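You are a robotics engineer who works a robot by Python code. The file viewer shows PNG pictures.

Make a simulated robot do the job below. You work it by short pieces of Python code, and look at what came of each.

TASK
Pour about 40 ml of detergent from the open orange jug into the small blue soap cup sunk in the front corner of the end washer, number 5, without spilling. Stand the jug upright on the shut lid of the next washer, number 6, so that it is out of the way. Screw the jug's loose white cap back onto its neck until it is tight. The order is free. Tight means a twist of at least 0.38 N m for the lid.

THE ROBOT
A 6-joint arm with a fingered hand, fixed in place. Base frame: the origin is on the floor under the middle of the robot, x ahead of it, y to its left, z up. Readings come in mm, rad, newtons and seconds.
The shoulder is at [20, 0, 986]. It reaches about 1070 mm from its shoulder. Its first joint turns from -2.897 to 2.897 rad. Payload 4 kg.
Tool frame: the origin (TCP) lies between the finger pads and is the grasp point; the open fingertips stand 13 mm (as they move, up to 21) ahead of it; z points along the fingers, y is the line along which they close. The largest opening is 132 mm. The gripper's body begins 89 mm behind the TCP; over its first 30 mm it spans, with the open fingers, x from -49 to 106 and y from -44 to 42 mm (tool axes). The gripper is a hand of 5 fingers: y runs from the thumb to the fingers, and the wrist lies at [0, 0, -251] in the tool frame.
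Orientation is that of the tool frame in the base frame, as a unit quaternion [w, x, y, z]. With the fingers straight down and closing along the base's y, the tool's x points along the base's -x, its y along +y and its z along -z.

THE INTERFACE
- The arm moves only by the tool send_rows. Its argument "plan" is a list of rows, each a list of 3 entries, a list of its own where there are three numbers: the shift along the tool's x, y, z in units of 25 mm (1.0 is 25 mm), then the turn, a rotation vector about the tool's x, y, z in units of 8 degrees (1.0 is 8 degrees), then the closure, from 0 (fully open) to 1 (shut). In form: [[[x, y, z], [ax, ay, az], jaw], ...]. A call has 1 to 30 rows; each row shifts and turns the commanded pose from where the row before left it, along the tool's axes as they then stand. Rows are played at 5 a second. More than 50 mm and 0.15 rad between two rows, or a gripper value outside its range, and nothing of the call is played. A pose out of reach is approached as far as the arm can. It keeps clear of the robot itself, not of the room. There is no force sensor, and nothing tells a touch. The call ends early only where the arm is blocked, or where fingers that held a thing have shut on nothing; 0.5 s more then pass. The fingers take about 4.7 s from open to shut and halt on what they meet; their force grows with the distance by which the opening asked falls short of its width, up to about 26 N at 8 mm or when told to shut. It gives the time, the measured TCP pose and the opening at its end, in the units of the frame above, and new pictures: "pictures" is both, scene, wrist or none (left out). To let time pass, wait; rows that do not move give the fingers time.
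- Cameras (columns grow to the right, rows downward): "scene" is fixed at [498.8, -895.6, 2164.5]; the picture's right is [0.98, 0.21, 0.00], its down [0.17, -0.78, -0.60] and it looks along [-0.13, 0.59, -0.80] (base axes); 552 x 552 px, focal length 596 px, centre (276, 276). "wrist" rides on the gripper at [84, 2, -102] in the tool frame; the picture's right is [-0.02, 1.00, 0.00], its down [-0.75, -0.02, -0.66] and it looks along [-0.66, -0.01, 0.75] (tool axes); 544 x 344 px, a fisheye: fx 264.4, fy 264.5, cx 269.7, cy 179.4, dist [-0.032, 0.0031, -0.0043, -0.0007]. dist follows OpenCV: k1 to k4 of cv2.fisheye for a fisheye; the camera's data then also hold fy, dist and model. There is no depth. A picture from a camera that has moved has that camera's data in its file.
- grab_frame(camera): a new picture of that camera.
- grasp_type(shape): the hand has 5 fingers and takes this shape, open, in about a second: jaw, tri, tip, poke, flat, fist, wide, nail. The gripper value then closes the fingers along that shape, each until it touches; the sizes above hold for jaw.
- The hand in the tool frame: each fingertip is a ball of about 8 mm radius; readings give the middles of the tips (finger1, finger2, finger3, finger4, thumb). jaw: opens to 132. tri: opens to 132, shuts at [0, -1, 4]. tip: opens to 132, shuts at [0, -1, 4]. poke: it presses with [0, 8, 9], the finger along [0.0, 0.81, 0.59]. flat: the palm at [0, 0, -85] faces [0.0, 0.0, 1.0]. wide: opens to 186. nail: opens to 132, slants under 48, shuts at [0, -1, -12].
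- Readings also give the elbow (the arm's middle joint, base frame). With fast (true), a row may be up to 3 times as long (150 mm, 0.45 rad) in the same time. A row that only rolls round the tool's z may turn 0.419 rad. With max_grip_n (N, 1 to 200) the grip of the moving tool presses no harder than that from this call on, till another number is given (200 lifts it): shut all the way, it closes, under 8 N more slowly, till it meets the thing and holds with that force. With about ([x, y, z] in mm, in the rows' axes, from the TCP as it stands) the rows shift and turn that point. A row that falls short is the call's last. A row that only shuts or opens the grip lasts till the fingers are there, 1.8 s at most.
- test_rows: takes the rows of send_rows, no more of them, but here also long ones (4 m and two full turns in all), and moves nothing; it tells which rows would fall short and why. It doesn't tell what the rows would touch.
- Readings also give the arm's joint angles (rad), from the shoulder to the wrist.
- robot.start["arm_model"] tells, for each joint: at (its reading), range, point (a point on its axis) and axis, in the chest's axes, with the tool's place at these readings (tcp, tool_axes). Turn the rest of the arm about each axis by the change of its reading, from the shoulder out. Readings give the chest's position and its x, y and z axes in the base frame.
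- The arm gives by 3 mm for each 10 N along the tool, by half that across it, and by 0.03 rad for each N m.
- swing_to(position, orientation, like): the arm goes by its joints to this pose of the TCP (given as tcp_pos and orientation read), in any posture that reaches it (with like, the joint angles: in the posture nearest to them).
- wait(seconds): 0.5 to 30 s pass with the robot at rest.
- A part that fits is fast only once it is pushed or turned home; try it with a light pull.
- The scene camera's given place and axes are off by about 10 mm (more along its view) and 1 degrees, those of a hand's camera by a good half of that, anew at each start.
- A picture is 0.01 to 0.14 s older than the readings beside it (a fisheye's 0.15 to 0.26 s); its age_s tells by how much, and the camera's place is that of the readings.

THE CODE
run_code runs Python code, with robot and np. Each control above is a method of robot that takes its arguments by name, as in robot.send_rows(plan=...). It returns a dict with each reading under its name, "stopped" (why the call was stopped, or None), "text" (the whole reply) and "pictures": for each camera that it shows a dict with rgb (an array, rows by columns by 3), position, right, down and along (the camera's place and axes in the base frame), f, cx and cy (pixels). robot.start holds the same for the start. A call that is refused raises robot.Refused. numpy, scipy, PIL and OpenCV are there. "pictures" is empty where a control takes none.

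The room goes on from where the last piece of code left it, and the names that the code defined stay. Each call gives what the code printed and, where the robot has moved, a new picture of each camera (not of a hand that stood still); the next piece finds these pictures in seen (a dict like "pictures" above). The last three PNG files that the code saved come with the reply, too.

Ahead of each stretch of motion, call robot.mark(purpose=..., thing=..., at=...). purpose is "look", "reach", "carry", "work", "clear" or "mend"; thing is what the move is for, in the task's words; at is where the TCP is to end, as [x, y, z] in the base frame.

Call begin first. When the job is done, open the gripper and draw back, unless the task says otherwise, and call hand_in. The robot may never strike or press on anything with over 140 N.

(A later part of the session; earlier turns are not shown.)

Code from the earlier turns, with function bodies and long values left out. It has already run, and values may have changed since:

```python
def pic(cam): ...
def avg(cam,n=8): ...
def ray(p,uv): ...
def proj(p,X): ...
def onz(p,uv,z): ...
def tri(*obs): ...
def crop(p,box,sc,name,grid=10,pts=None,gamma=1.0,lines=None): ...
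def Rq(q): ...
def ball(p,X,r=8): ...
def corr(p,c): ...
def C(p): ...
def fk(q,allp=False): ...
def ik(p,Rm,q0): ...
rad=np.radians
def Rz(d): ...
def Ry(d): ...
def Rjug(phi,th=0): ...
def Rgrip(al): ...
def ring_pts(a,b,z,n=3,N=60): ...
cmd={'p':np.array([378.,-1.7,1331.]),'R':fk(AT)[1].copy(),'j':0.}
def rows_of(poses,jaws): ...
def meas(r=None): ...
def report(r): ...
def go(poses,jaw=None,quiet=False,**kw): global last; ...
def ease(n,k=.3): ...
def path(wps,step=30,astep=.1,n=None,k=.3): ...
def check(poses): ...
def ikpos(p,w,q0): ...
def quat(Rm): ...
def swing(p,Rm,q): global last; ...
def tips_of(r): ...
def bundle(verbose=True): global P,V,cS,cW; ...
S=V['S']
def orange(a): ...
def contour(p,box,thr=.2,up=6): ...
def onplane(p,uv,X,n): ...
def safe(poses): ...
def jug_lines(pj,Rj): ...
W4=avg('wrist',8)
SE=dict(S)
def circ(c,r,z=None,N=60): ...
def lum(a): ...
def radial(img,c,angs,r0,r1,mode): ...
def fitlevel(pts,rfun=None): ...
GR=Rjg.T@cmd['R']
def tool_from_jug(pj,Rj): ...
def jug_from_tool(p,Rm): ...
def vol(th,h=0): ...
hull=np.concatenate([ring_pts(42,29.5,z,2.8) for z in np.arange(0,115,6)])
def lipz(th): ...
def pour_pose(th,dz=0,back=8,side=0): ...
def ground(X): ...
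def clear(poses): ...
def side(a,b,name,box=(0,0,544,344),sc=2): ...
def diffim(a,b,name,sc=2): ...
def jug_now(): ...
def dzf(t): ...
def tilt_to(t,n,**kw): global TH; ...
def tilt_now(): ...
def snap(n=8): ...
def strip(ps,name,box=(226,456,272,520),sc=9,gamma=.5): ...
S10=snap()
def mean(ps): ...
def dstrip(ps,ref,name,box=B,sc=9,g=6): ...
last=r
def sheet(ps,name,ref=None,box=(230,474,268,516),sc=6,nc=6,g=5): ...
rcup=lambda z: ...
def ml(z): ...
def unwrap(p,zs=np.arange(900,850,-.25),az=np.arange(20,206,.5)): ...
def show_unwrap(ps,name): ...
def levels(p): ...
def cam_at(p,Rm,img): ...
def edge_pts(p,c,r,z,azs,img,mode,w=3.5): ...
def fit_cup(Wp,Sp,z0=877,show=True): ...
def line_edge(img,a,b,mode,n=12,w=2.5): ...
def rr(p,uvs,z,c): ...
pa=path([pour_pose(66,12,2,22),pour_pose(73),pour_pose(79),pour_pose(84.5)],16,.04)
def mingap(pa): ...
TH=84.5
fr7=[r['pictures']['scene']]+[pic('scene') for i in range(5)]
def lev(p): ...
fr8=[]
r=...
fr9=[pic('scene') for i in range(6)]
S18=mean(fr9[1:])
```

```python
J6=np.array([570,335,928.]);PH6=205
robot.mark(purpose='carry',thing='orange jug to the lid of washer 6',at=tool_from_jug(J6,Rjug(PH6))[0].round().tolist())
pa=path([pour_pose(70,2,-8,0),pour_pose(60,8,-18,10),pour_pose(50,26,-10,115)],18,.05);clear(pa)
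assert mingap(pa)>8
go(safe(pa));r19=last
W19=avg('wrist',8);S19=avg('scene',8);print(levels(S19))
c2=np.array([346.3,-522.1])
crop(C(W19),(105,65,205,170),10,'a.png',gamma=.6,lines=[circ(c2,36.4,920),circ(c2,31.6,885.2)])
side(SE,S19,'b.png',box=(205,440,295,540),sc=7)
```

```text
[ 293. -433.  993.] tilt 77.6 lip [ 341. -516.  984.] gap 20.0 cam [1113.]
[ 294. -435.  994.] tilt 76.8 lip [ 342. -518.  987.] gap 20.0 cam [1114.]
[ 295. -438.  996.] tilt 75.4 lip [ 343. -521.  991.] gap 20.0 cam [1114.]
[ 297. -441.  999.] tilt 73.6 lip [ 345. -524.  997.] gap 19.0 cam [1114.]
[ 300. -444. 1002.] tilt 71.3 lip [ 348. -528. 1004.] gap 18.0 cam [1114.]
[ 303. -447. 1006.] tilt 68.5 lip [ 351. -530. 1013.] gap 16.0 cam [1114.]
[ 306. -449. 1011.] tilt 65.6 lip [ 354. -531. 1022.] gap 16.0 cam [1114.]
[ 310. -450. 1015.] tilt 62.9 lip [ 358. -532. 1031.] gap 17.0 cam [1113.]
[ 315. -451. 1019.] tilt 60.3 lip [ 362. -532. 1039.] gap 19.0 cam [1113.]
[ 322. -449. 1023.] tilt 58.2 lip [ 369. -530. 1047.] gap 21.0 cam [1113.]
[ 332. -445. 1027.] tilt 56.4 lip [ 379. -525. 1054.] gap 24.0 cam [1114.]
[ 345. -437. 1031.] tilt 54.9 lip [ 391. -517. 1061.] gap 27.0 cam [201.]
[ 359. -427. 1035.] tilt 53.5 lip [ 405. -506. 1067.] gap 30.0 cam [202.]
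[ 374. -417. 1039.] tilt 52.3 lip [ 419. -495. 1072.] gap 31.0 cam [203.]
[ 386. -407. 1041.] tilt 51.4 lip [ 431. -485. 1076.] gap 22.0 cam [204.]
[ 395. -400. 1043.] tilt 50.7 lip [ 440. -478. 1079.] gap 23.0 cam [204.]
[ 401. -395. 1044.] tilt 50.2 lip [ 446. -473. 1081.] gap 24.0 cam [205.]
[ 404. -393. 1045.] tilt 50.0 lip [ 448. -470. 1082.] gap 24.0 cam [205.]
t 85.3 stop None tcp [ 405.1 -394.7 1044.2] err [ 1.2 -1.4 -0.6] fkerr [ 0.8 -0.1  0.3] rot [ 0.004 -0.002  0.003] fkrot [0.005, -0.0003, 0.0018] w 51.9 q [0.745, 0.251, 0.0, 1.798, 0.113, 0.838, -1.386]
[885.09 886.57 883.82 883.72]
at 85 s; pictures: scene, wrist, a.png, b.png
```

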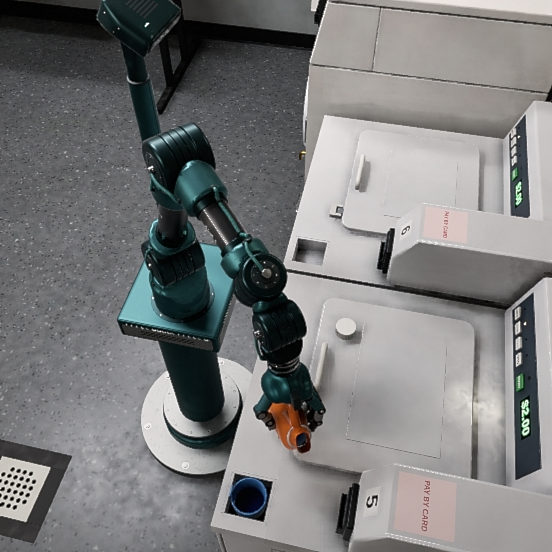

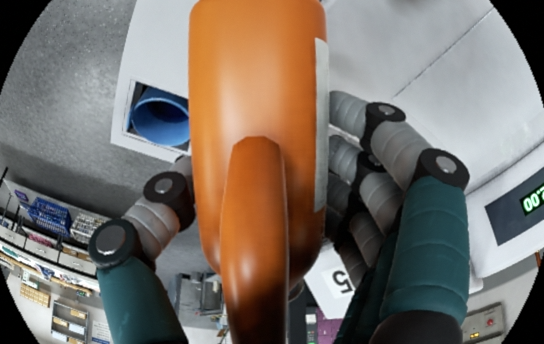

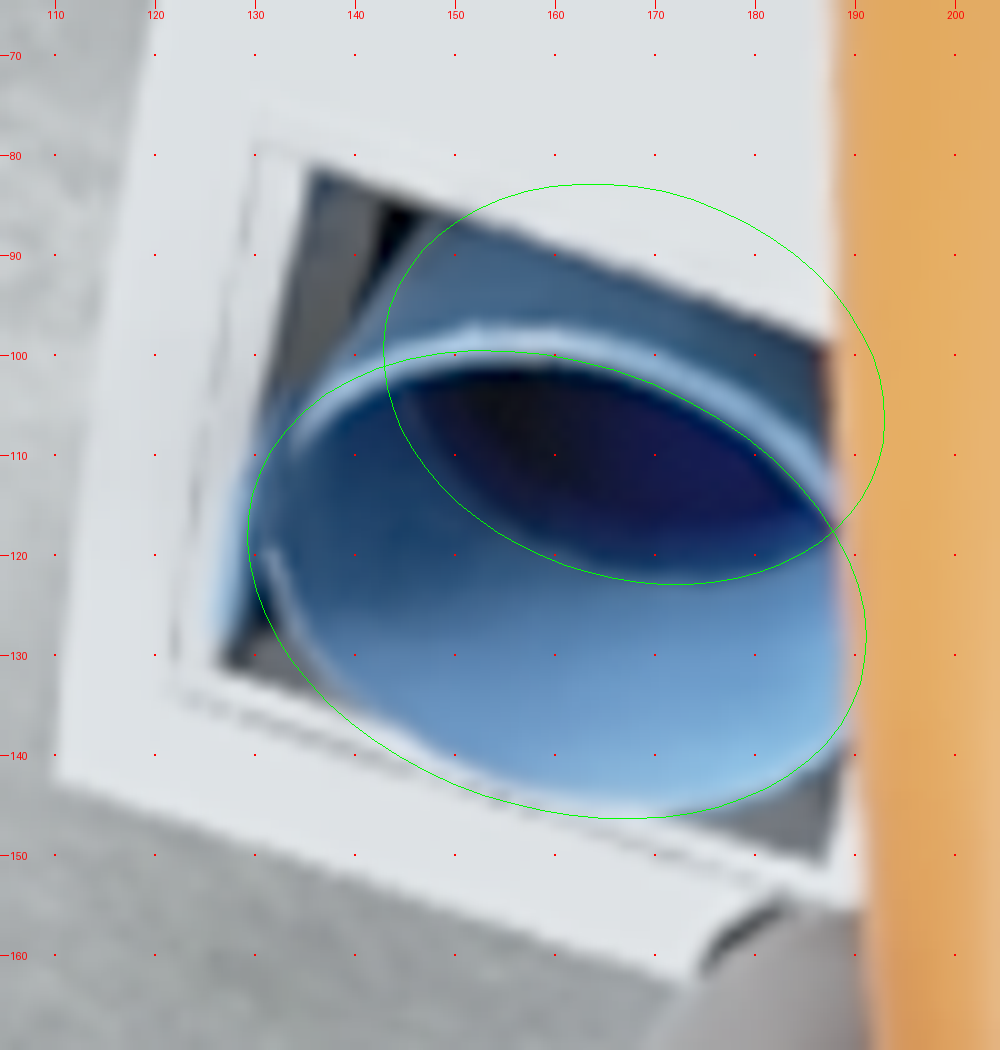

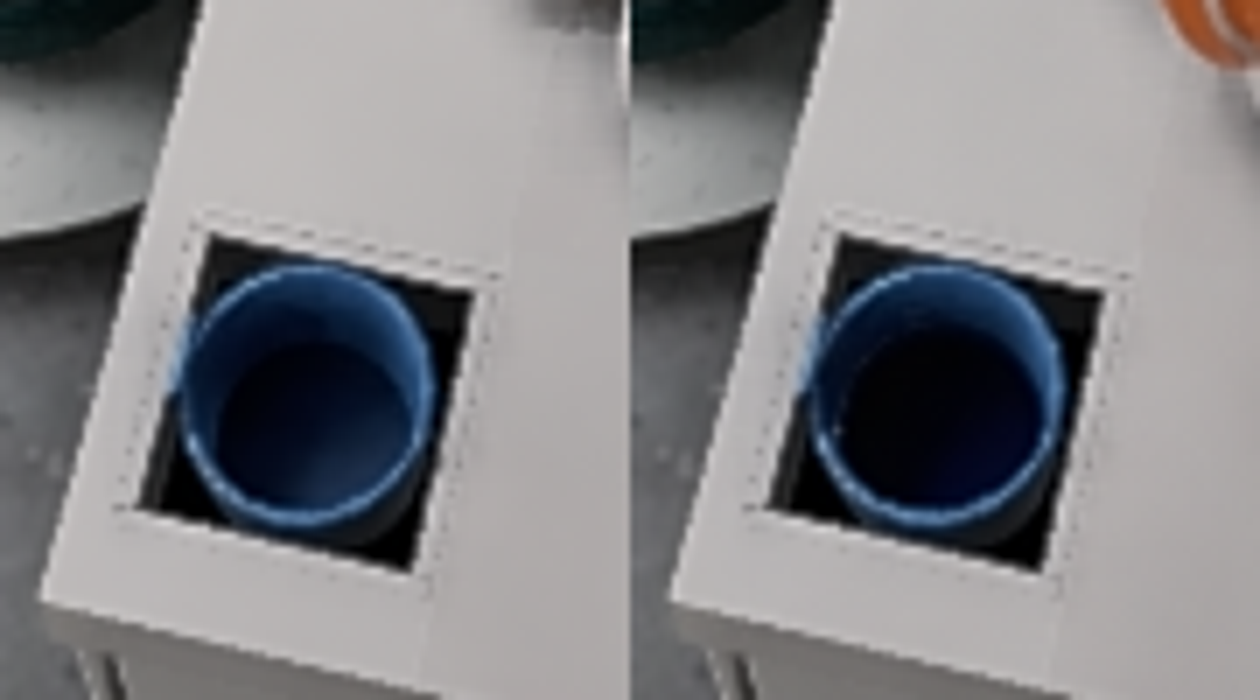

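```python
for nm,uv in {'lid6 near edge':(365,230),'panel corner':(383,214.5),'panel far':(392,146),'panel back':(455.5,190),'lid6 front':(346,200),'bar end':(356.5,189)}.items(): print(nm,onz(S,uv,928).round())
def wp(p,phi,th): return np.array(p,float),Rjug(phi,th)@GR
pplace=tool_from_jug(J6,Rjug(PH6:=197))
pa=path([wp([460,-200,1125],150,24),wp([485,30,1180],180,5),wp([510,210,1160],194,0),wp(pplace[0]+[-6,-12,75],197,0),wp(pplace[0]+[0,0,14],197,0)],42,.12,k=.25)
print(len(pa));clear(pa);check(pa)
```

```text
lid6 near edge [485. 241. 928.]
panel corner [527. 310. 928.]
panel far [522. 607. 928.]
panel back [722. 452. 928.]
lid6 front [417. 345. 928.]
bar end [440. 395. 928.]
28
[ 405. -390. 1047.] tilt 49.5 lip [ 450. -466. 1084.] gap 26.0 cam [206.]
[ 408. -382. 1051.] tilt 48.4 lip [ 455. -457. 1090.] gap 29.0 cam [207.]
[ 413. -370. 1057.] tilt 46.6 lip [ 461. -442. 1099.] gap 34.0 cam [210.]
[ 419. -353. 1065.] tilt 44.2 lip [ 469. -423. 1110.] gap 40.0 cam [212.]
[ 427. -332. 1075.] tilt 41.2 lip [ 478. -397. 1125.] gap 28.0 cam [216.]
[ 435. -306. 1086.] tilt 37.5 lip [ 488. -365. 1141.] gap 30.0 cam [219.]
[ 444. -275. 1099.] tilt 33.2 lip [ 498. -326. 1160.] gap 42.0 cam [221.]
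[ 452. -241. 1112.] tilt 28.8 lip [ 507. -284. 1178.] gap 54.0 cam [224.]
[ 459. -205. 1123.] tilt 24.6 lip [ 513. -240. 1195.] gap 68.0 cam [225.]
[ 465. -169. 1135.] tilt 20.6 lip [ 517. -197. 1211.] gap 85.0 cam [227.]
[ 469. -131. 1148.] tilt 16.9 lip [ 519. -152. 1227.] gap 102.0 cam [231.]
[ 473.  -92. 1160.] tilt 13.4 lip [ 520. -107. 1242.] gap 137.0 cam [234.]
[ 477.  -52. 1170.] tilt 10.3 lip [ 520.  -62. 1255.] gap 149.0 cam [237.]
[ 480.  -12. 1177.] tilt 7.5 lip [ 521.  -18. 1264.] gap 158.0 cam [238.]
[ 485.   28. 1180.] tilt 5.1 lip [ 522.   25. 1269.] gap 164.0 cam [235.]
[ 489.   68. 1179.] tilt 3.3 lip [ 524.   68. 1269.] gap 66.0 cam [230.]
[ 494.  109. 1176.] tilt 1.8 lip [ 526.  111. 1267.] gap 64.0 cam [223.]
[ 499.  149. 1171.] tilt 0.9 lip [ 530.  152. 1262.] gap 60.0 cam [216.]
[ 506.  188. 1164.] tilt 0.2 lip [ 535.  192. 1256.] gap 45.0 cam [208.]
[ 514.  225. 1156.] tilt 0.1 lip [ 542.  230. 1248.] gap 45.0 cam [199.]
[ 528.  264. 1140.] tilt 0.2 lip [ 556.  269. 1232.] gap 127.0 cam [183.]
[ 542.  296. 1120.] tilt 0.1 lip [ 571.  302. 1211.] gap 106.0 cam [148.]
[ 552.  317. 1099.] tilt 0.0 lip [ 580.  323. 1191.] gap 85.0 cam [128.]
[ 556.  326. 1079.] tilt 0.0 lip [ 585.  332. 1171.] gap 66.0 cam [108.]
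[ 559.  331. 1060.] tilt 0.0 lip [ 587.  337. 1152.] gap 47.0 cam [89.]
[ 560.  334. 1043.] tilt 0.0 lip [ 588.  340. 1135.] gap 30.0 cam [72.]
[ 560.  335. 1032.] tilt 0.0 lip [ 589.  341. 1124.] gap 19.0 cam [61.]
[ 561.  335. 1027.] tilt 0.0 lip [ 589.  341. 1119.] gap 14.0 cam [56.]
[ 405. -390. 1047.] [ 0.74  0.24  0.    1.81  0.1   0.83 -1.39] 0.0 cam [ 342. -289. 1120.] J4 [ 320. -277. 1328.]
[ 408. -382. 1051.] [ 0.73  0.22  0.    1.83  0.1   0.81 -1.39] 0.0 cam [ 342. -282. 1121.] J4 [ 318. -267. 1330.]
[ 413. -370. 1057.] [ 0.71  0.19  0.    1.86  0.09  0.77 -1.4 ] 0.0 cam [ 342. -270. 1124.] J4 [ 314. -252. 1334.]
[ 419. -353. 1065.] [ 0.68  0.15  0.    1.9   0.09  0.73 -1.41] 0.0 cam [ 342. -255. 1126.] J4 [ 309. -233. 1339.]
[ 427. -332. 1075.] [ 0.64  0.11  0.    1.94  0.09  0.68 -1.42] 0.0 cam [ 342. -236. 1130.] J4 [ 302. -208. 1343.]
[ 435. -306. 1086.] [ 0.58  0.05  0.    1.99  0.1   0.61 -1.43] 0.0 cam [ 342. -214. 1133.] J4 [ 293. -179. 1348.]
[ 444. -275. 1099.] [ 0.51 -0.    0.    2.05  0.11  0.54 -1.45] 0.0 cam [ 342. -188. 1135.] J4 [ 281. -147. 1351.]
[ 452. -241. 1112.] [ 0.43 -0.06  0.    2.11  0.12  0.47 -1.47] 0.0 cam [ 341. -161. 1138.] J4 [ 268. -115. 1353.]
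[ 459. -205. 1123.] [ 0.35 -0.12  0.    2.16  0.13  0.4  -1.48] 0.0 cam [ 340. -135. 1139.] J4 [ 253.  -86. 1353.]
[ 465. -169. 1135.] [ 0.28 -0.17  0.    2.21  0.13  0.33 -1.49] 0.0 cam [ 339. -109. 1141.] J4 [ 238.  -62. 1353.]
[ 469. -131. 1148.] [ 0.2  -0.21  0.    2.25  0.12  0.27 -1.5 ] 0.0 cam [ 338.  -82. 1145.] J4 [ 223.  -41. 1353.]
[ 473.  -92. 1160.] [ 0.12 -0.25  0.    2.27  0.12  0.22 -1.51] 0.0 cam [ 339.  -56. 1148.] J4 [ 209.  -22. 1353.]
[ 477.  -52. 1170.] [ 0.03 -0.27  0.    2.3   0.12  0.17 -1.51] 0.0 cam [ 340.  -28. 1151.] J4 [ 200.   -5. 1351.]
[ 480.  -12. 1177.] [-0.07 -0.28  0.    2.31  0.13  0.11 -1.5 ] 0.0 cam [ 344.   -0. 1152.] J4 [ 194.   12. 1349.]
[ 485.   28. 1180.] [-0.16 -0.28  0.    2.33  0.15  0.05 -1.49] 0.0 cam [ 349.   28. 1149.] J4 [ 193.   29. 1344.]
[ 489.   68. 1179.] [-0.27 -0.26  0.    2.34  0.18 -0.01 -1.47] 0.0 cam [ 355.   59. 1144.] J4 [ 195.   48. 1338.]
[ 494.  109. 1176.] [-0.38 -0.22  0.    2.34  0.22 -0.06 -1.44] 0.0 cam [ 361.   91. 1137.] J4 [ 200.   71. 1332.]
[ 499.  149. 1171.] [-0.48 -0.18  0.    2.33  0.27 -0.11 -1.41] 0.0 cam [ 368.  125. 1130.] J4 [ 206.   97. 1325.]
[ 506.  188. 1164.] [-0.57 -0.12  0.    2.31  0.31 -0.14 -1.37] 0.0 cam [ 376.  159. 1122.] J4 [ 215.  124. 1318.]
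[ 514.  225. 1156.] [-0.64 -0.06  0.    2.28  0.35 -0.17 -1.34] 0.0 cam [ 386.  191. 1113.] J4 [ 226.  153. 1310.]
[ 528.  264. 1140.] [-0.7   0.03  0.    2.23  0.39 -0.21 -1.3 ] 0.0 cam [ 400.  227. 1097.] J4 [ 242.  187. 1296.]
[ 542.  296. 1120.] [-0.74  0.12  0.    2.19  0.42 -0.24 -1.26] 0.0 cam [ 415.  259. 1076.] J4 [ 259.  218. 1277.]
[ 552.  317. 1099.] [-0.76  0.19  0.    2.17  0.44 -0.28 -1.23] 0.0 cam [ 425.  278. 1056.] J4 [ 271.  239. 1259.]
[ 556.  326. 1079.] [-0.77  0.24  0.    2.17  0.45 -0.32 -1.2 ] 0.0 cam [ 429.  287. 1036.] J4 [ 277.  250. 1242.]
[ 559.  331. 1060.] [-0.78  0.28  0.    2.18  0.47 -0.37 -1.17] 0.0 cam [ 432.  292. 1017.] J4 [ 281.  258. 1225.]
[ 560.  334. 1043.] [-0.79  0.31  0.    2.2   0.48 -0.41 -1.15] 0.0 cam [ 433.  295. 1000.] J4 [ 283.  263. 1210.]
[ 560.  335. 1032.] [-0.79  0.33  0.    2.2   0.49 -0.43 -1.13] 0.0 cam [434. 296. 989.] J4 [ 285.  266. 1200.]
[ 561.  335. 1027.] [-0.79  0.34  0.    2.21  0.49 -0.45 -1.12] 0.0 cam [434. 296. 984.] J4 [ 286.  267. 1195.]
every row is in reach
fingertips at the last pose, as now bent (base frame): [[541.0, 362.0, 993.0], [550.0, 366.0, 1014.0], [560.0, 369.0, 1036.0], [570.0, 371.0, 1057.0], [574.0, 300.0, 1026.0]]
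at 85 s; pictures: scene, wrist
```

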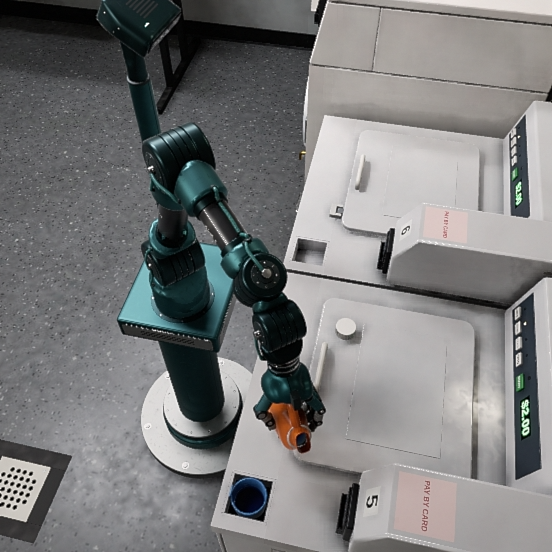

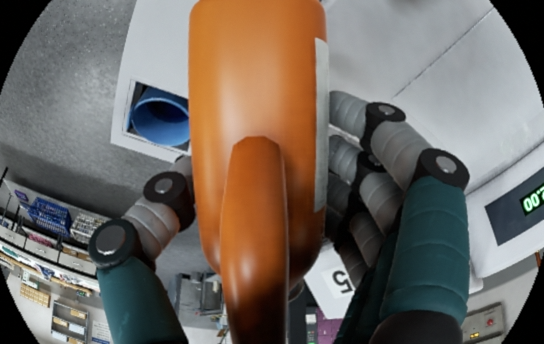

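```python
J6=np.array([585,365,928.]);PH6=202
pplace=tool_from_jug(J6,Rjug(PH6))
robot.mark(purpose='carry',thing='orange jug to the lid of washer 6',at=pplace[0].round().tolist())
pa=path([wp([460,-200,1130],150,24),wp([485,30,1180],181,5),wp([515,220,1162],197,0),wp(pplace[0]+[-8,-14,75],PH6,0),wp(pplace[0]+[0,0,10],PH6,0)],43,.12,k=.25)
print(len(pa),mingap(pa));assert mingap(pa)>8
go(safe(pa));print(last['fingertips'])
W20=avg('wrist',4);S20=avg('scene',6)
pj,Rj=jug_now()
crop(C(S20),(350,135,440,225),11,'a.png',gamma=.7,lines=jug_lines(pj,Rj))
diffim(W4,W20,'b.png')
```

```text
28 10.0
t 91.2 stop None tcp [ 575.9  363.1 1022.9] err [ 0.2 -0.7 -0.3] fkerr [-0.1  0.2  0.5] rot [0.    0.    0.002] fkrot [0.0005, 0.0007, 0.0026] w 51.8 q [-0.749, 0.379, 0.0, 2.145, 0.37, -0.461, -1.237]
[[35.0, 32.1, 5.8], [11.8, 33.0, 5.0], [-12.4, 32.6, 5.4], [-35.0, 31.4, 4.4], [-1.2, -36.2, 3.2]]
at 91 s; pictures: scene, wrist, a.png, b.png
```

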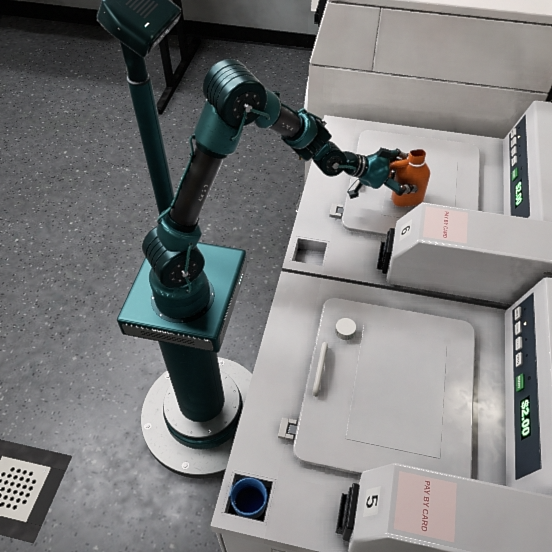

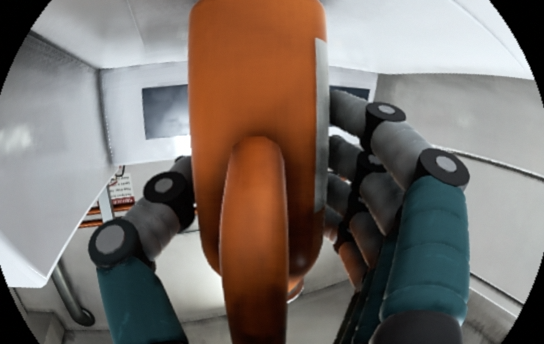

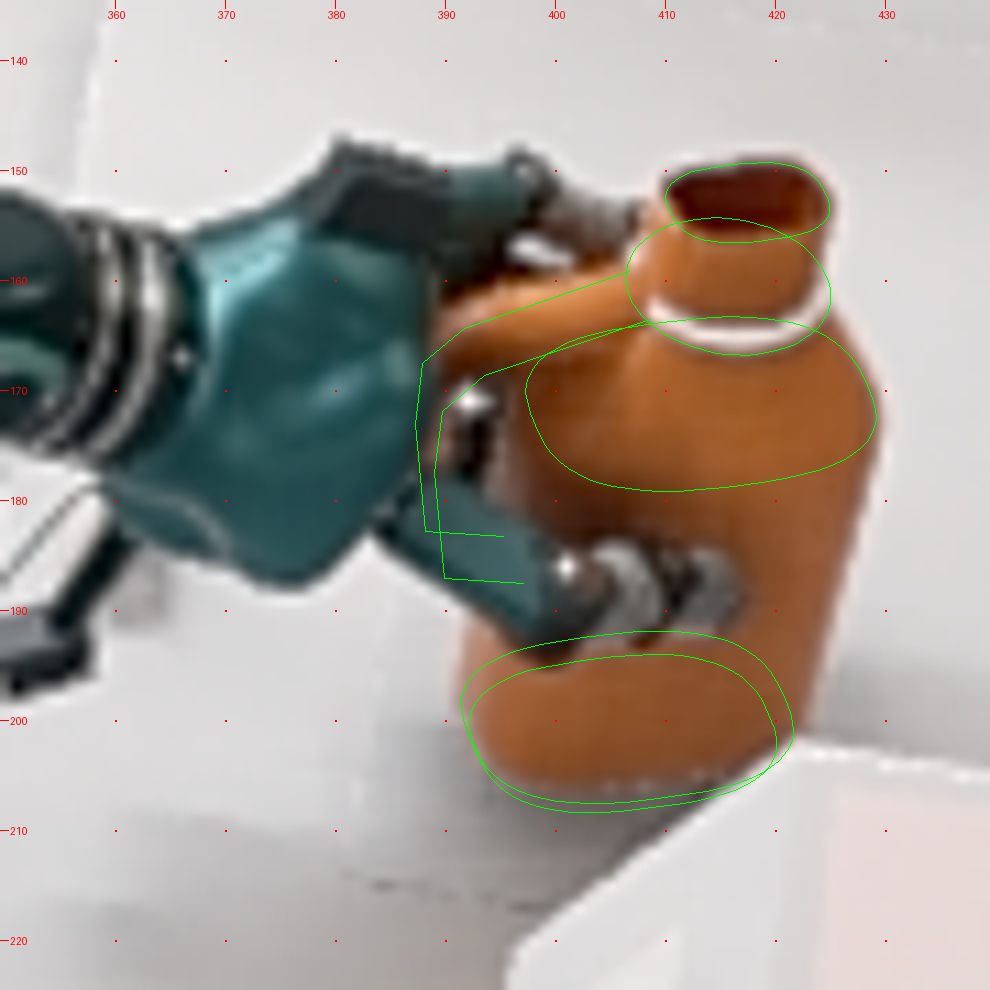

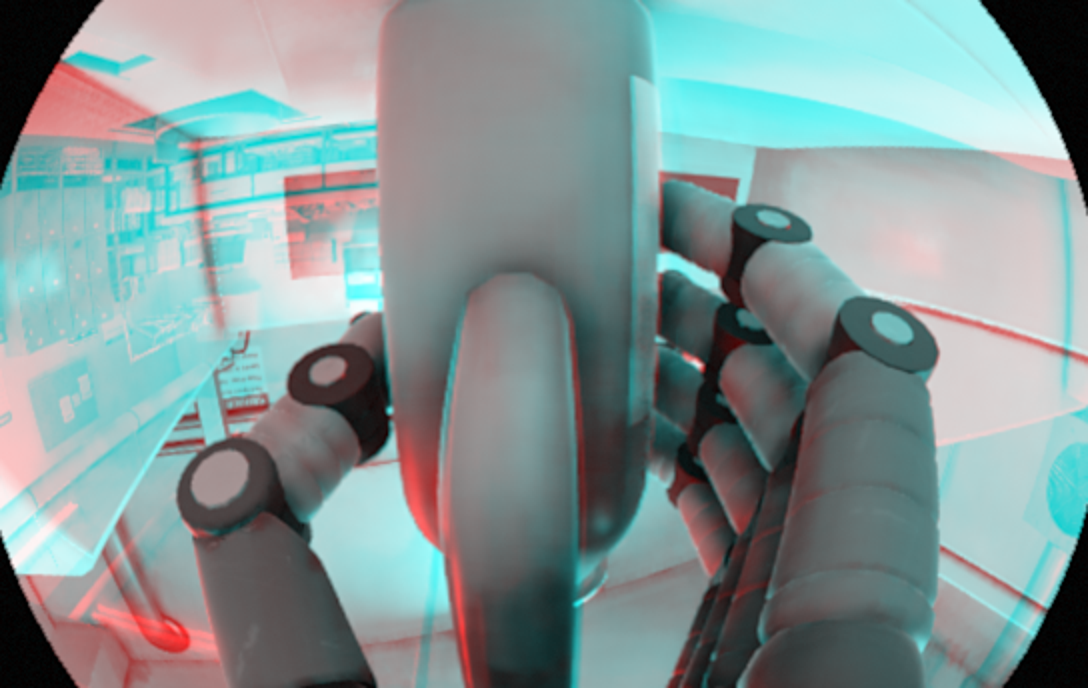

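```python
go(path([(pplace[0]+[0,0,-2.5],pplace[1])],n=4));print(last['fingertips'])
W21=avg('wrist',4);S21=avg('scene',6);diffim(W20,W21,'b.png')
```

```text
t 92.3 stop None tcp [ 575.4  363.8 1011.7] err [-0.3 -0.   1. ] fkerr [ 0.5 -0.3  1.8] rot [-0.001 -0.002  0.003] fkrot [0.0022, -0.0004, 0.0029] w 51.9 q [-0.75, 0.4, 0.0, 2.155, 0.379, -0.49, -1.222]
[[35.0, 32.1, 5.8], [11.8, 33.0, 5.0], [-12.4, 32.6, 5.4], [-35.0, 31.4, 4.4], [-1.2, -36.2, 3.2]]
at 92 s; pictures: scene, wrist, b.png
```

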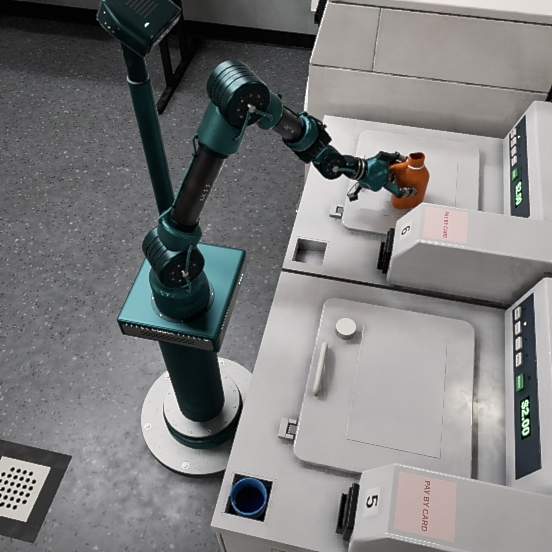

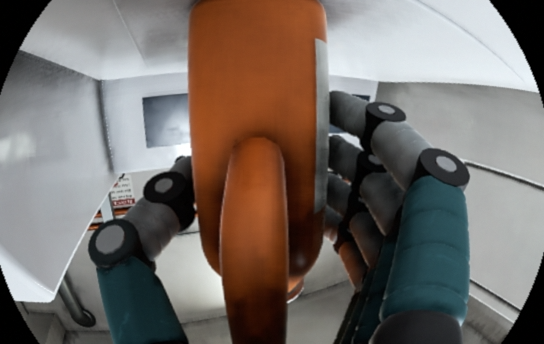

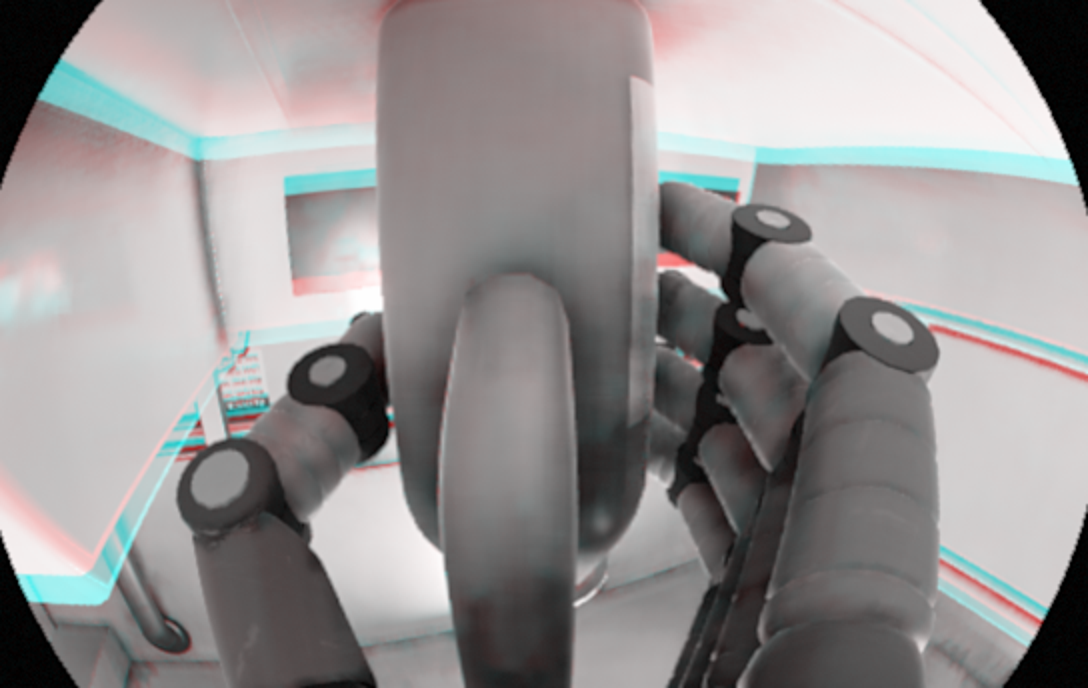

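```python
def Rdown(az): # tool x toward azimuth az, z down
    x=np.array([np.cos(rad(az)),np.sin(rad(az)),0]);z=np.array([0,0,-1.]);return np.c_[x,np.cross(z,x),z]
for xy in ((585,365),(560,330),(530,280),(479,-100)):
    for z in (1090,1100,1130,1160):
        az=np.degrees(np.arctan2(xy[1],xy[0]-20))
        print(xy,z,*ik(np.r_[xy,z],Rdown(az+180),[-rad(az),.5,0,1.2,0,1.4,-1.57]))
```

```text
(585, 365) 1090 [-0.573  0.67   0.     0.946 -0.     1.526 -1.571] 3.2775805342351183e-13
(585, 365) 1100 [-0.573  0.672  0.     0.913 -0.001  1.556 -1.57 ] 5.621642416362997e-13
(585, 365) 1130 [-0.573  0.688  0.     0.799  0.     1.654 -1.571] 3.444329728897517e-13
(585, 365) 1160 [-0.573  0.721  0.     0.649  0.     1.771 -1.571] 8.169722301728579e-13
(560, 330) 1090 [-0.548  0.554  0.     1.157 -0.     1.431 -1.571] 7.014190642191013e-13
(560, 330) 1100 [-0.548  0.553  0.     1.13  -0.     1.458 -1.571] 2.70896808570065e-11
(560, 330) 1130 [-0.548  0.557  0.     1.04  -0.     1.544 -1.571] 5.141417182028289e-13
(560, 330) 1160 [-0.548  0.569  0.     0.934  0.     1.638 -1.571] 4.5198979541485185e-13
(530, 280) 1090 [-0.502  0.426  0.     1.374 -0.     1.342 -1.571] 1.3824351157724606e-13
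(530, 280) 1100 [-0.502  0.424  0.     1.35  -0.     1.368 -1.571] 4.2307972437563716e-13
(530, 280) 1130 [-0.502  0.42   0.     1.272 -0.     1.45  -1.571] 2.207431579600701e-13
(530, 280) 1160 [-0.502  0.423  0.     1.184 -0.     1.535 -1.571] 3.5203142523023397e-13
(479, -100) 1090 [ 0.215  0.178  0.     1.743 -0.     1.22  -1.571] 6.928406051540428e-14
(479, -100) 1100 [ 0.215  0.173  0.     1.721 -0.     1.247 -1.571] 1.3267080972270615e-13
(479, -100) 1130 [ 0.215  0.162  0.     1.651 -0.     1.328 -1.571] 1.897500035191413e-13
(479, -100) 1160 [ 0.215  0.156  0.     1.575 -0.     1.41  -1.571] 3.319423598463302e-13
at 92 s; pictures: none, as the robot has not moved
```

```python
p_old=pplace[0].copy()
J6=np.array([545,305,928.])
pplace=tool_from_jug(J6,Rjug(PH6))
robot.mark(purpose='carry',thing='orange jug to the lid of washer 6',at=pplace[0].round().tolist())
dd=pplace[0]-p_old
pa=path([(p_old+dd*.04+[0,0,7],pplace[1]),(p_old+dd*.5+[0,0,12],pplace[1]),(pplace[0]+[0,0,6],pplace[1]),(pplace[0]+[0,0,-2.3],pplace[1])],13)
go(safe(pa));print(last['fingertips'])
W22=avg('wrist',4);S22=avg('scene',6);diffim(W21,W22,'b.png')
```

```text
t 94.5 stop None tcp [ 535.4  303.6 1013.8] err [-0.3 -0.2  2.9] fkerr [-0.7 -0.1  2. ] rot [ 0.    -0.001  0.002] fkrot [0.0003, -0.0016, 0.0028] w 51.9 q [-0.7, 0.293, 0.0, 2.353, 0.347, -0.592, -1.232]
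[[35.0, 32.1, 5.8], [11.8, 33.0, 5.0], [-12.4, 32.6, 5.4], [-35.0, 31.4, 4.4], [-1.2, -36.2, 3.2]]
at 95 s; pictures: scene, wrist, b.png
```

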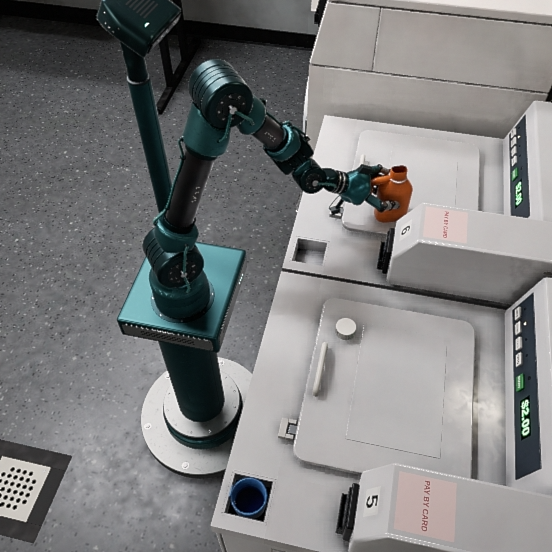

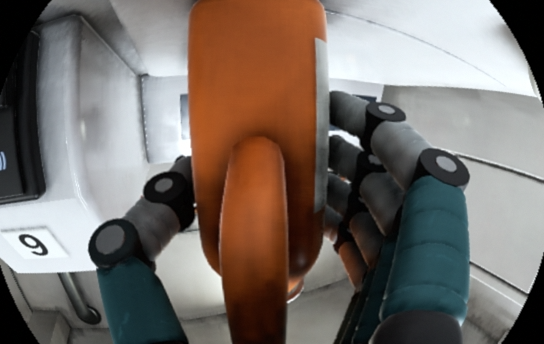

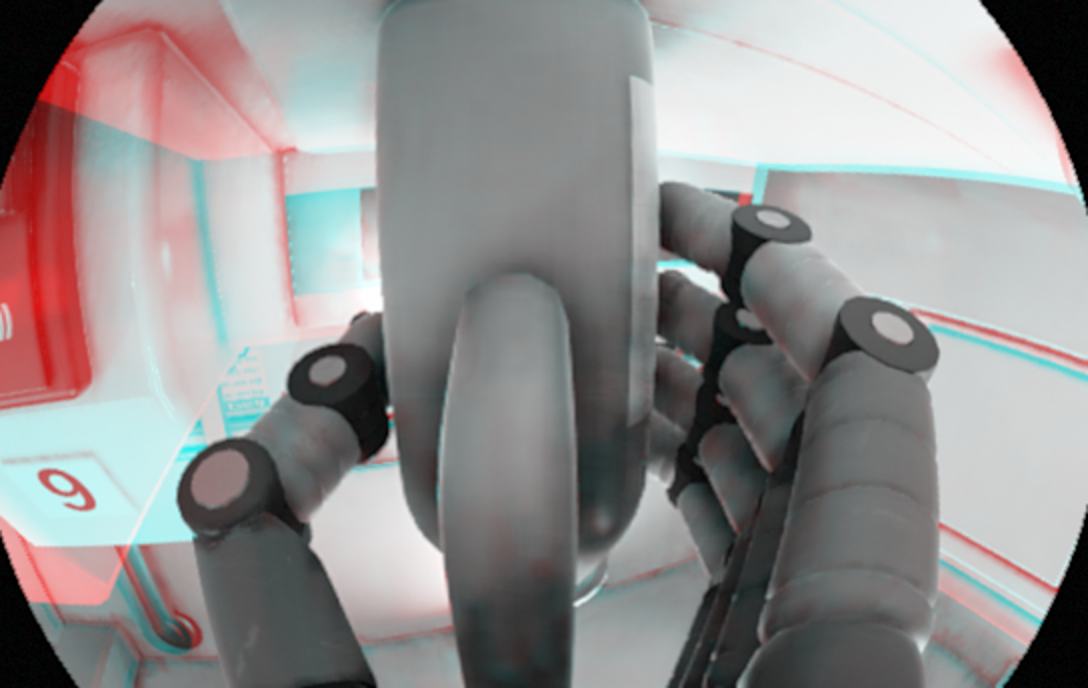

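```python
fd6=Rjug(PH6)[:,0];p0=cmd['p'].copy()
pup=p0-50*fd6+[0,0,150]
robot.mark(purpose='clear',thing='orange jug',at=pup.round().tolist())
pa=path([wp(p0-22*fd6+[0,0,25],PH6,3),wp(p0-45*fd6+[0,0,90],PH6+2,30),wp(pup,PH6+6,58)],28,.11)
for p,Rm in pa:
    q,e=ik(p,Rm,last['joint angles']);print(p.round(),q.round(2),round(e,1))
safe(pa)
go([(p0+[0,0,1.5],cmd['R'])]*2,.30);print(last['fingertips'])
assert last['grip_width']>80
go(pa,np.linspace(.3,0.15,len(pa)));r23=last
W23=avg('wrist',8);S23=avg('scene',10)
crop(C(S23),(345,140,435,230),11,'a.png',gamma=.7,lines=jug_lines(J6,Rjug(PH6)))
crop(C(W23),(190,20,350,220),5,'b.png',lines=jug_lines(J6,Rjug(PH6)))
```

```text
[ 533.  303. 1014.] [-0.7   0.28  0.    2.35  0.34 -0.58 -1.24] 0.0
[ 526.  300. 1022.] [-0.7   0.25  0.    2.36  0.33 -0.54 -1.25] 0.0
[ 517.  296. 1033.] [-0.71  0.21  0.    2.36  0.32 -0.47 -1.27] 0.0
[ 511.  294. 1046.] [-0.7   0.16  0.    2.33  0.29 -0.35 -1.31] 0.0
[ 505.  291. 1060.] [-0.68  0.11  0.    2.27  0.24 -0.17 -1.36] 0.0
[ 500.  289. 1074.] [-0.66  0.08  0.    2.19  0.2   0.04 -1.4 ] 0.0
[ 496.  288. 1087.] [-0.64  0.07  0.    2.09  0.16  0.27 -1.44] 0.0
[ 494.  287. 1100.] [-0.61  0.08  0.    1.97  0.13  0.48 -1.47] 0.0
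[ 493.  286. 1114.] [-0.6   0.1   0.    1.86  0.1   0.67 -1.49] 0.0
[ 491.  286. 1126.] [-0.58  0.14  0.    1.75  0.08  0.85 -1.51] 0.0
[ 490.  285. 1138.] [-0.57  0.17  0.    1.64  0.07  1.02 -1.52] 0.0
[ 490.  285. 1148.] [-0.57  0.21  0.    1.56  0.06  1.15 -1.53] 0.0
[ 489.  285. 1155.] [-0.56  0.24  0.    1.49  0.05  1.24 -1.54] 0.0
[ 489.  285. 1159.] [-0.56  0.26  0.    1.44  0.04  1.3  -1.54] 0.0
[ 489.  285. 1161.] [-0.55  0.27  0.    1.42  0.03  1.33 -1.54] 0.0
t 95.4 stop None tcp [ 535.8  302.8 1011.2] err [ 0.1 -1.  -1.2] fkerr [-0.9 -0.3  0.1] rot [0.003 0.001 0.003] fkrot [0.001, 0.0003, 0.0028] w 57.7 q [-0.7, 0.293, 0.0, 2.353, 0.347, -0.59, -1.232]
[[35.1, 34.7, 6.2], [11.8, 34.6, 5.2], [-12.0, 35.7, 5.1], [-36.2, 34.7, 5.2], [0.4, -40.9, 3.6]]
Traceback (most recent call last):
  File "code54", line 10, in <module>
    assert last['grip_width']>80
           ^^^^^^^^^^^^^^^^^^^^^
AssertionError
at 96 s; pictures: scene, wrist
```

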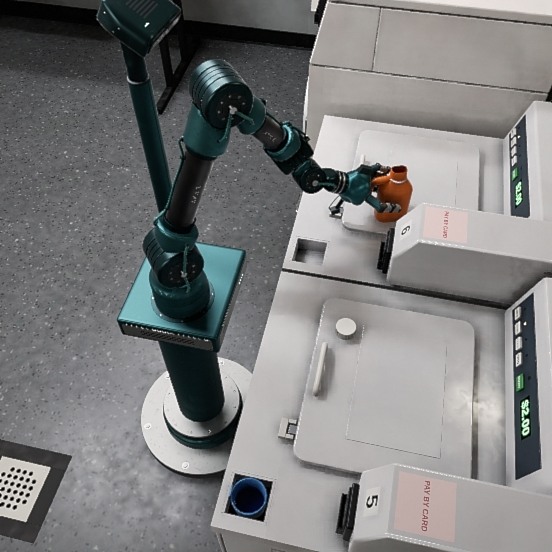

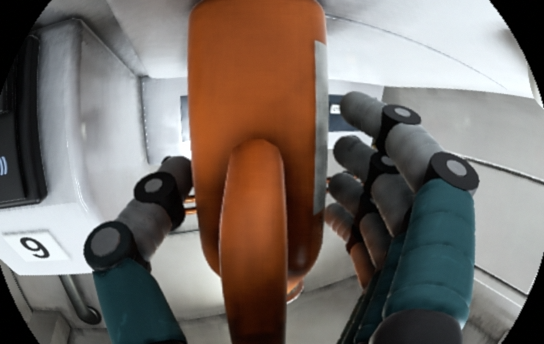

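```python
go([(cmd['p'].copy(),cmd['R'].copy())]+pa,np.linspace(.28,0.1,len(pa)+1));r23=last;print(last['fingertips'])
W23=avg('wrist',8);S23=avg('scene',10)
crop(C(S23),(345,140,435,230),11,'a.png',gamma=.7,lines=jug_lines(J6,Rjug(PH6)))
crop(C(W23),(190,60,350,200),7,'b.png',lines=jug_lines(J6,Rjug(PH6)))
```

```text
t 99.8 stop None tcp [ 489.4  284.7 1162.4] err [ 0.  -0.4  1.5] fkerr [-0.6 -0.2  1.3] rot [0.001 0.001 0.001] fkrot [0.0017, 0.0015, -0.0012] w 118.1 q [-0.557, 0.267, 0.0, 1.422, 0.042, 1.332, -1.545]
[[34.6, 67.4, 5.8], [12.9, 67.4, 4.8], [-12.6, 66.9, 4.7], [-34.6, 67.9, 5.8], [-0.3, -70.6, 3.4]]
at 100 s; pictures: scene, wrist, a.png, b.png
```

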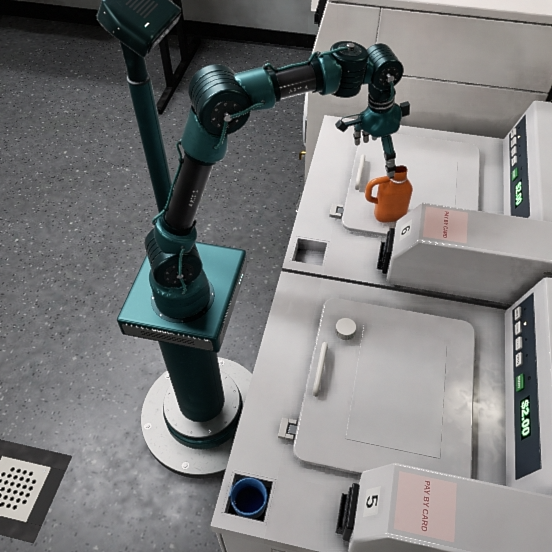

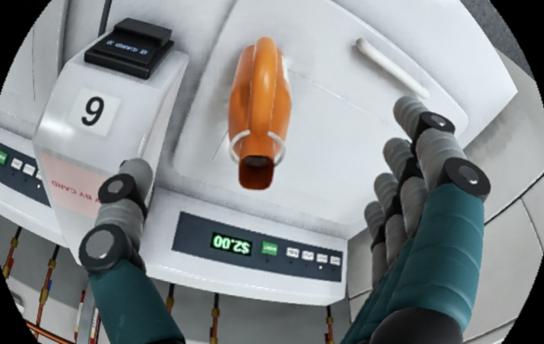

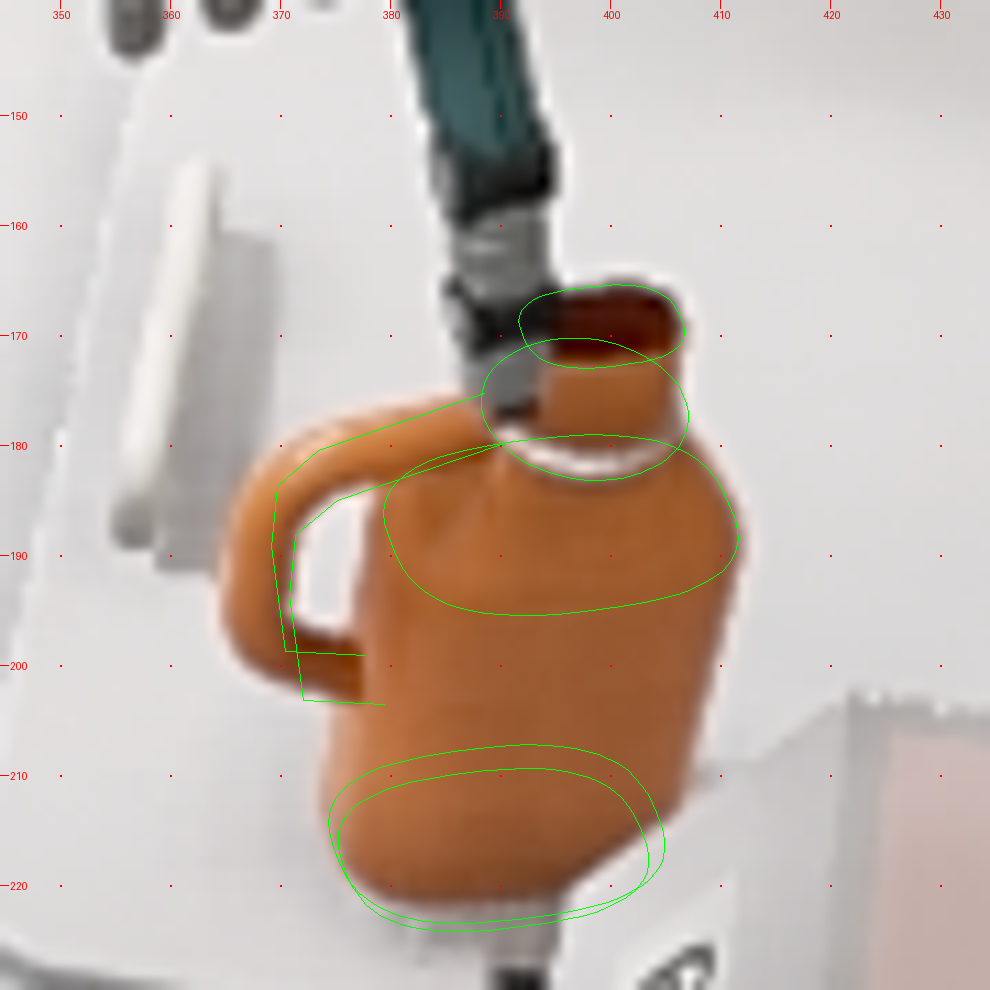

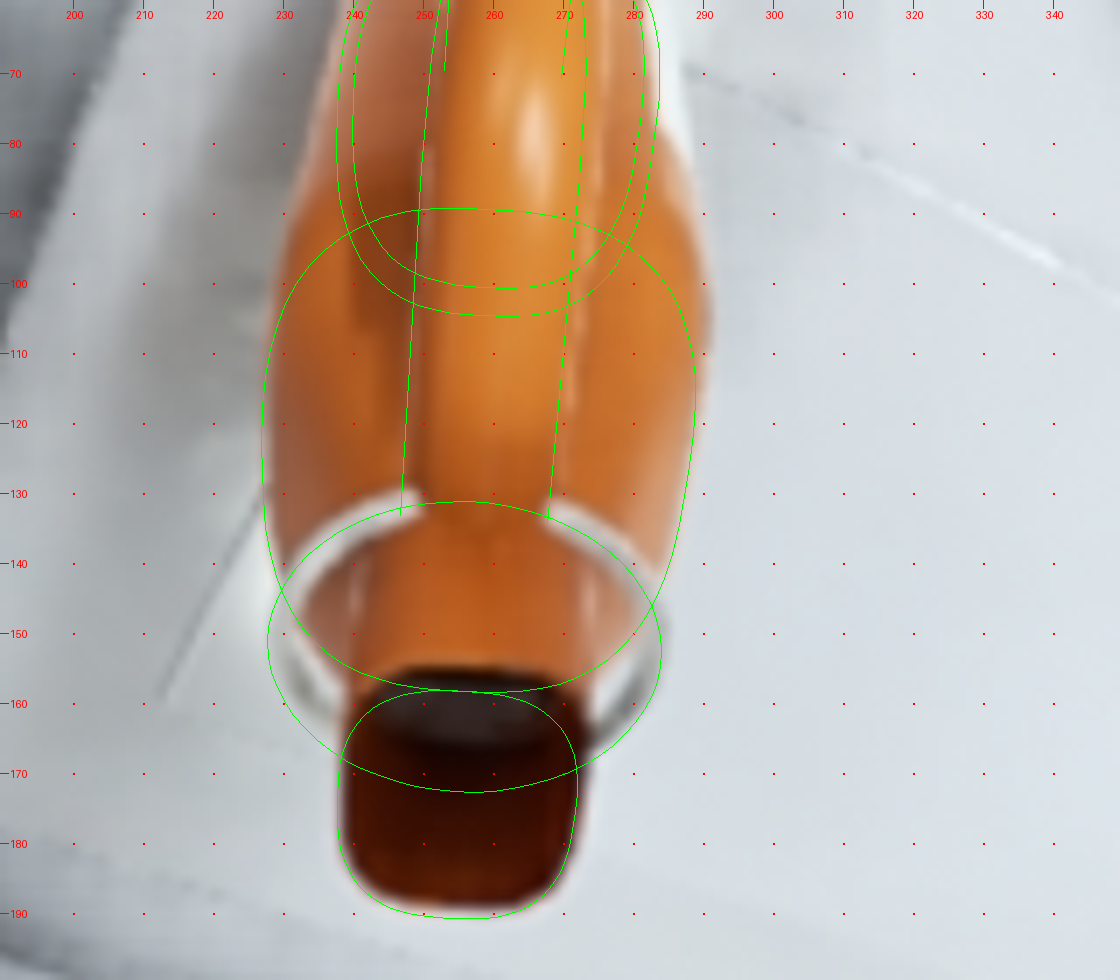

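```python
capc=P['cap'].copy()
for z in (930,933,936): print(z,np.linalg.norm(onz(S,(345.3,339.5),z)[:2]-capc[:2]))
azc=np.degrees(np.arctan2(capc[1],capc[0]-20))+180+76
Rc=Rdown(azc)
pa=path([([478,60,1150],Rdown(232)),([479,-85,1060],Rdown(azc-1)),([capc[0],capc[1],990],Rc)],42,.12)
q=last['joint angles']
for p,Rm in pa:
    q,e=ik(p,Rm,q);print(p.round(),q.round(2),round(e,1));assert e<.5 and abs(q[4])<.5
safe(pa)
robot.mark(purpose='reach',thing='white cap',at=[479,-100,953])
r=robot.grasp_type(shape='tri');last=r;cmd['j']=0.;print(r['text'])
go(pa,np.linspace(.03,.40,len(pa)));r24=last;print(last['fingertips'])
W24=avg('wrist',8);S24=avg('scene',8)
crop(C(S24),(300,270,400,360),10,'a.png',gamma=.8,lines=[circ(capc,24.5)]+[ball(S,t) for t in tips_of(last)])
crop(C(W24),(130,40,430,240),4,'b.png',lines=[circ(capc,24.5),circ(capc,24.5,934)],gamma=1.5)
```

```text
930 20.300980475894068
933 22.119496078191204
936 23.94606881945303
[ 489.  279. 1161.] [-0.54  0.26  0.    1.43  0.02  1.33 -1.55] 0.0
[ 488.  263. 1161.] [-0.51  0.25  0.    1.46  0.    1.33 -1.59] 0.0
[ 486.  240. 1160.] [-0.47  0.22  0.    1.49 -0.03  1.33 -1.65] 0.0
[ 484.  208. 1160.] [-0.41  0.2   0.    1.52 -0.05  1.34 -1.74] 0.0
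[ 481.  169. 1158.] [-0.33  0.18  0.    1.56 -0.07  1.36 -1.88] 0.0
[ 479.  129. 1156.] [-0.26  0.16  0.    1.58 -0.06  1.37 -2.04] 0.0
[ 478.   90. 1153.] [-0.19  0.15  0.    1.61 -0.03  1.38 -2.21] 0.0
[ 478.   52. 1149.] [-0.11  0.14  0.    1.63  0.01  1.38 -2.38] 0.0
[ 478.   11. 1137.] [-0.03  0.14  0.    1.66  0.02  1.34 -2.54] 0.0
[ 479.  -30. 1115.] [ 0.06  0.15  0.    1.71  0.01  1.29 -2.68] 0.0
[ 479.  -65. 1088.] [ 0.14  0.17  0.    1.76  0.01  1.21 -2.78] 0.0
[ 479.  -85. 1061.] [ 0.18  0.19  0.    1.81  0.    1.14 -2.85] 0.0
[ 479.  -94. 1035.] [ 0.2   0.21  0.    1.86 -0.    1.07 -2.87] 0.0
[ 479.  -98. 1012.] [ 0.21  0.23  0.    1.89 -0.    1.01 -2.89] 0.0
[ 479. -100.  997.] [ 0.21  0.25  0.    1.92 -0.    0.97 -2.9 ] 0.0
[ 479. -100.  990.] [ 0.22  0.26  0.    1.93 -0.    0.95 -2.9 ] 0.0
clock: 100.7
tcp_pos: [489.4, 284.8, 1162.0]
orientation: [0.058, -0.241, 0.969, 0.014]
grip_width: 130.5
shape: tri
fingertips: [[35.2, 98.2, -10.5], [12.7, 73.9, 5.3], [-12.6, 73.9, 5.2], [-35.2, 100.6, -11.5], [0.2, -75.9, 3.5]]
joint angles: [-0.557, 0.269, 0.0, 1.422, 0.042, 1.332, -1.545]
elbow: [155.5, 83.0, 1414.4]
chest position: [0.1, -0.3, 985.3]
chest axes: [[1.0, 0.0, 0.0], [0.0, 1.0, 0.0], [0.0, 0.0, 1.0]]
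t 104.4 stop None tcp [ 478.8 -100.7  989.5] err [ 0.1 -0.4 -0.5] fkerr [-0.3 -0.5 -0.2] rot [ 0.001 -0.002 -0.003] fkrot [0.001, -0.002, -0.0045] w 78.8 q [0.218, 0.257, 0.0, 1.932, -0.003, 0.951, -2.902]
[[35.4, 99.4, -9.5], [12.4, 46.9, 4.7], [-12.2, 47.7, 6.1], [-34.6, 100.2, -9.5], [0.6, -50.4, 2.7]]
at 104 s; pictures: scene, wrist, a.png, b.png
```

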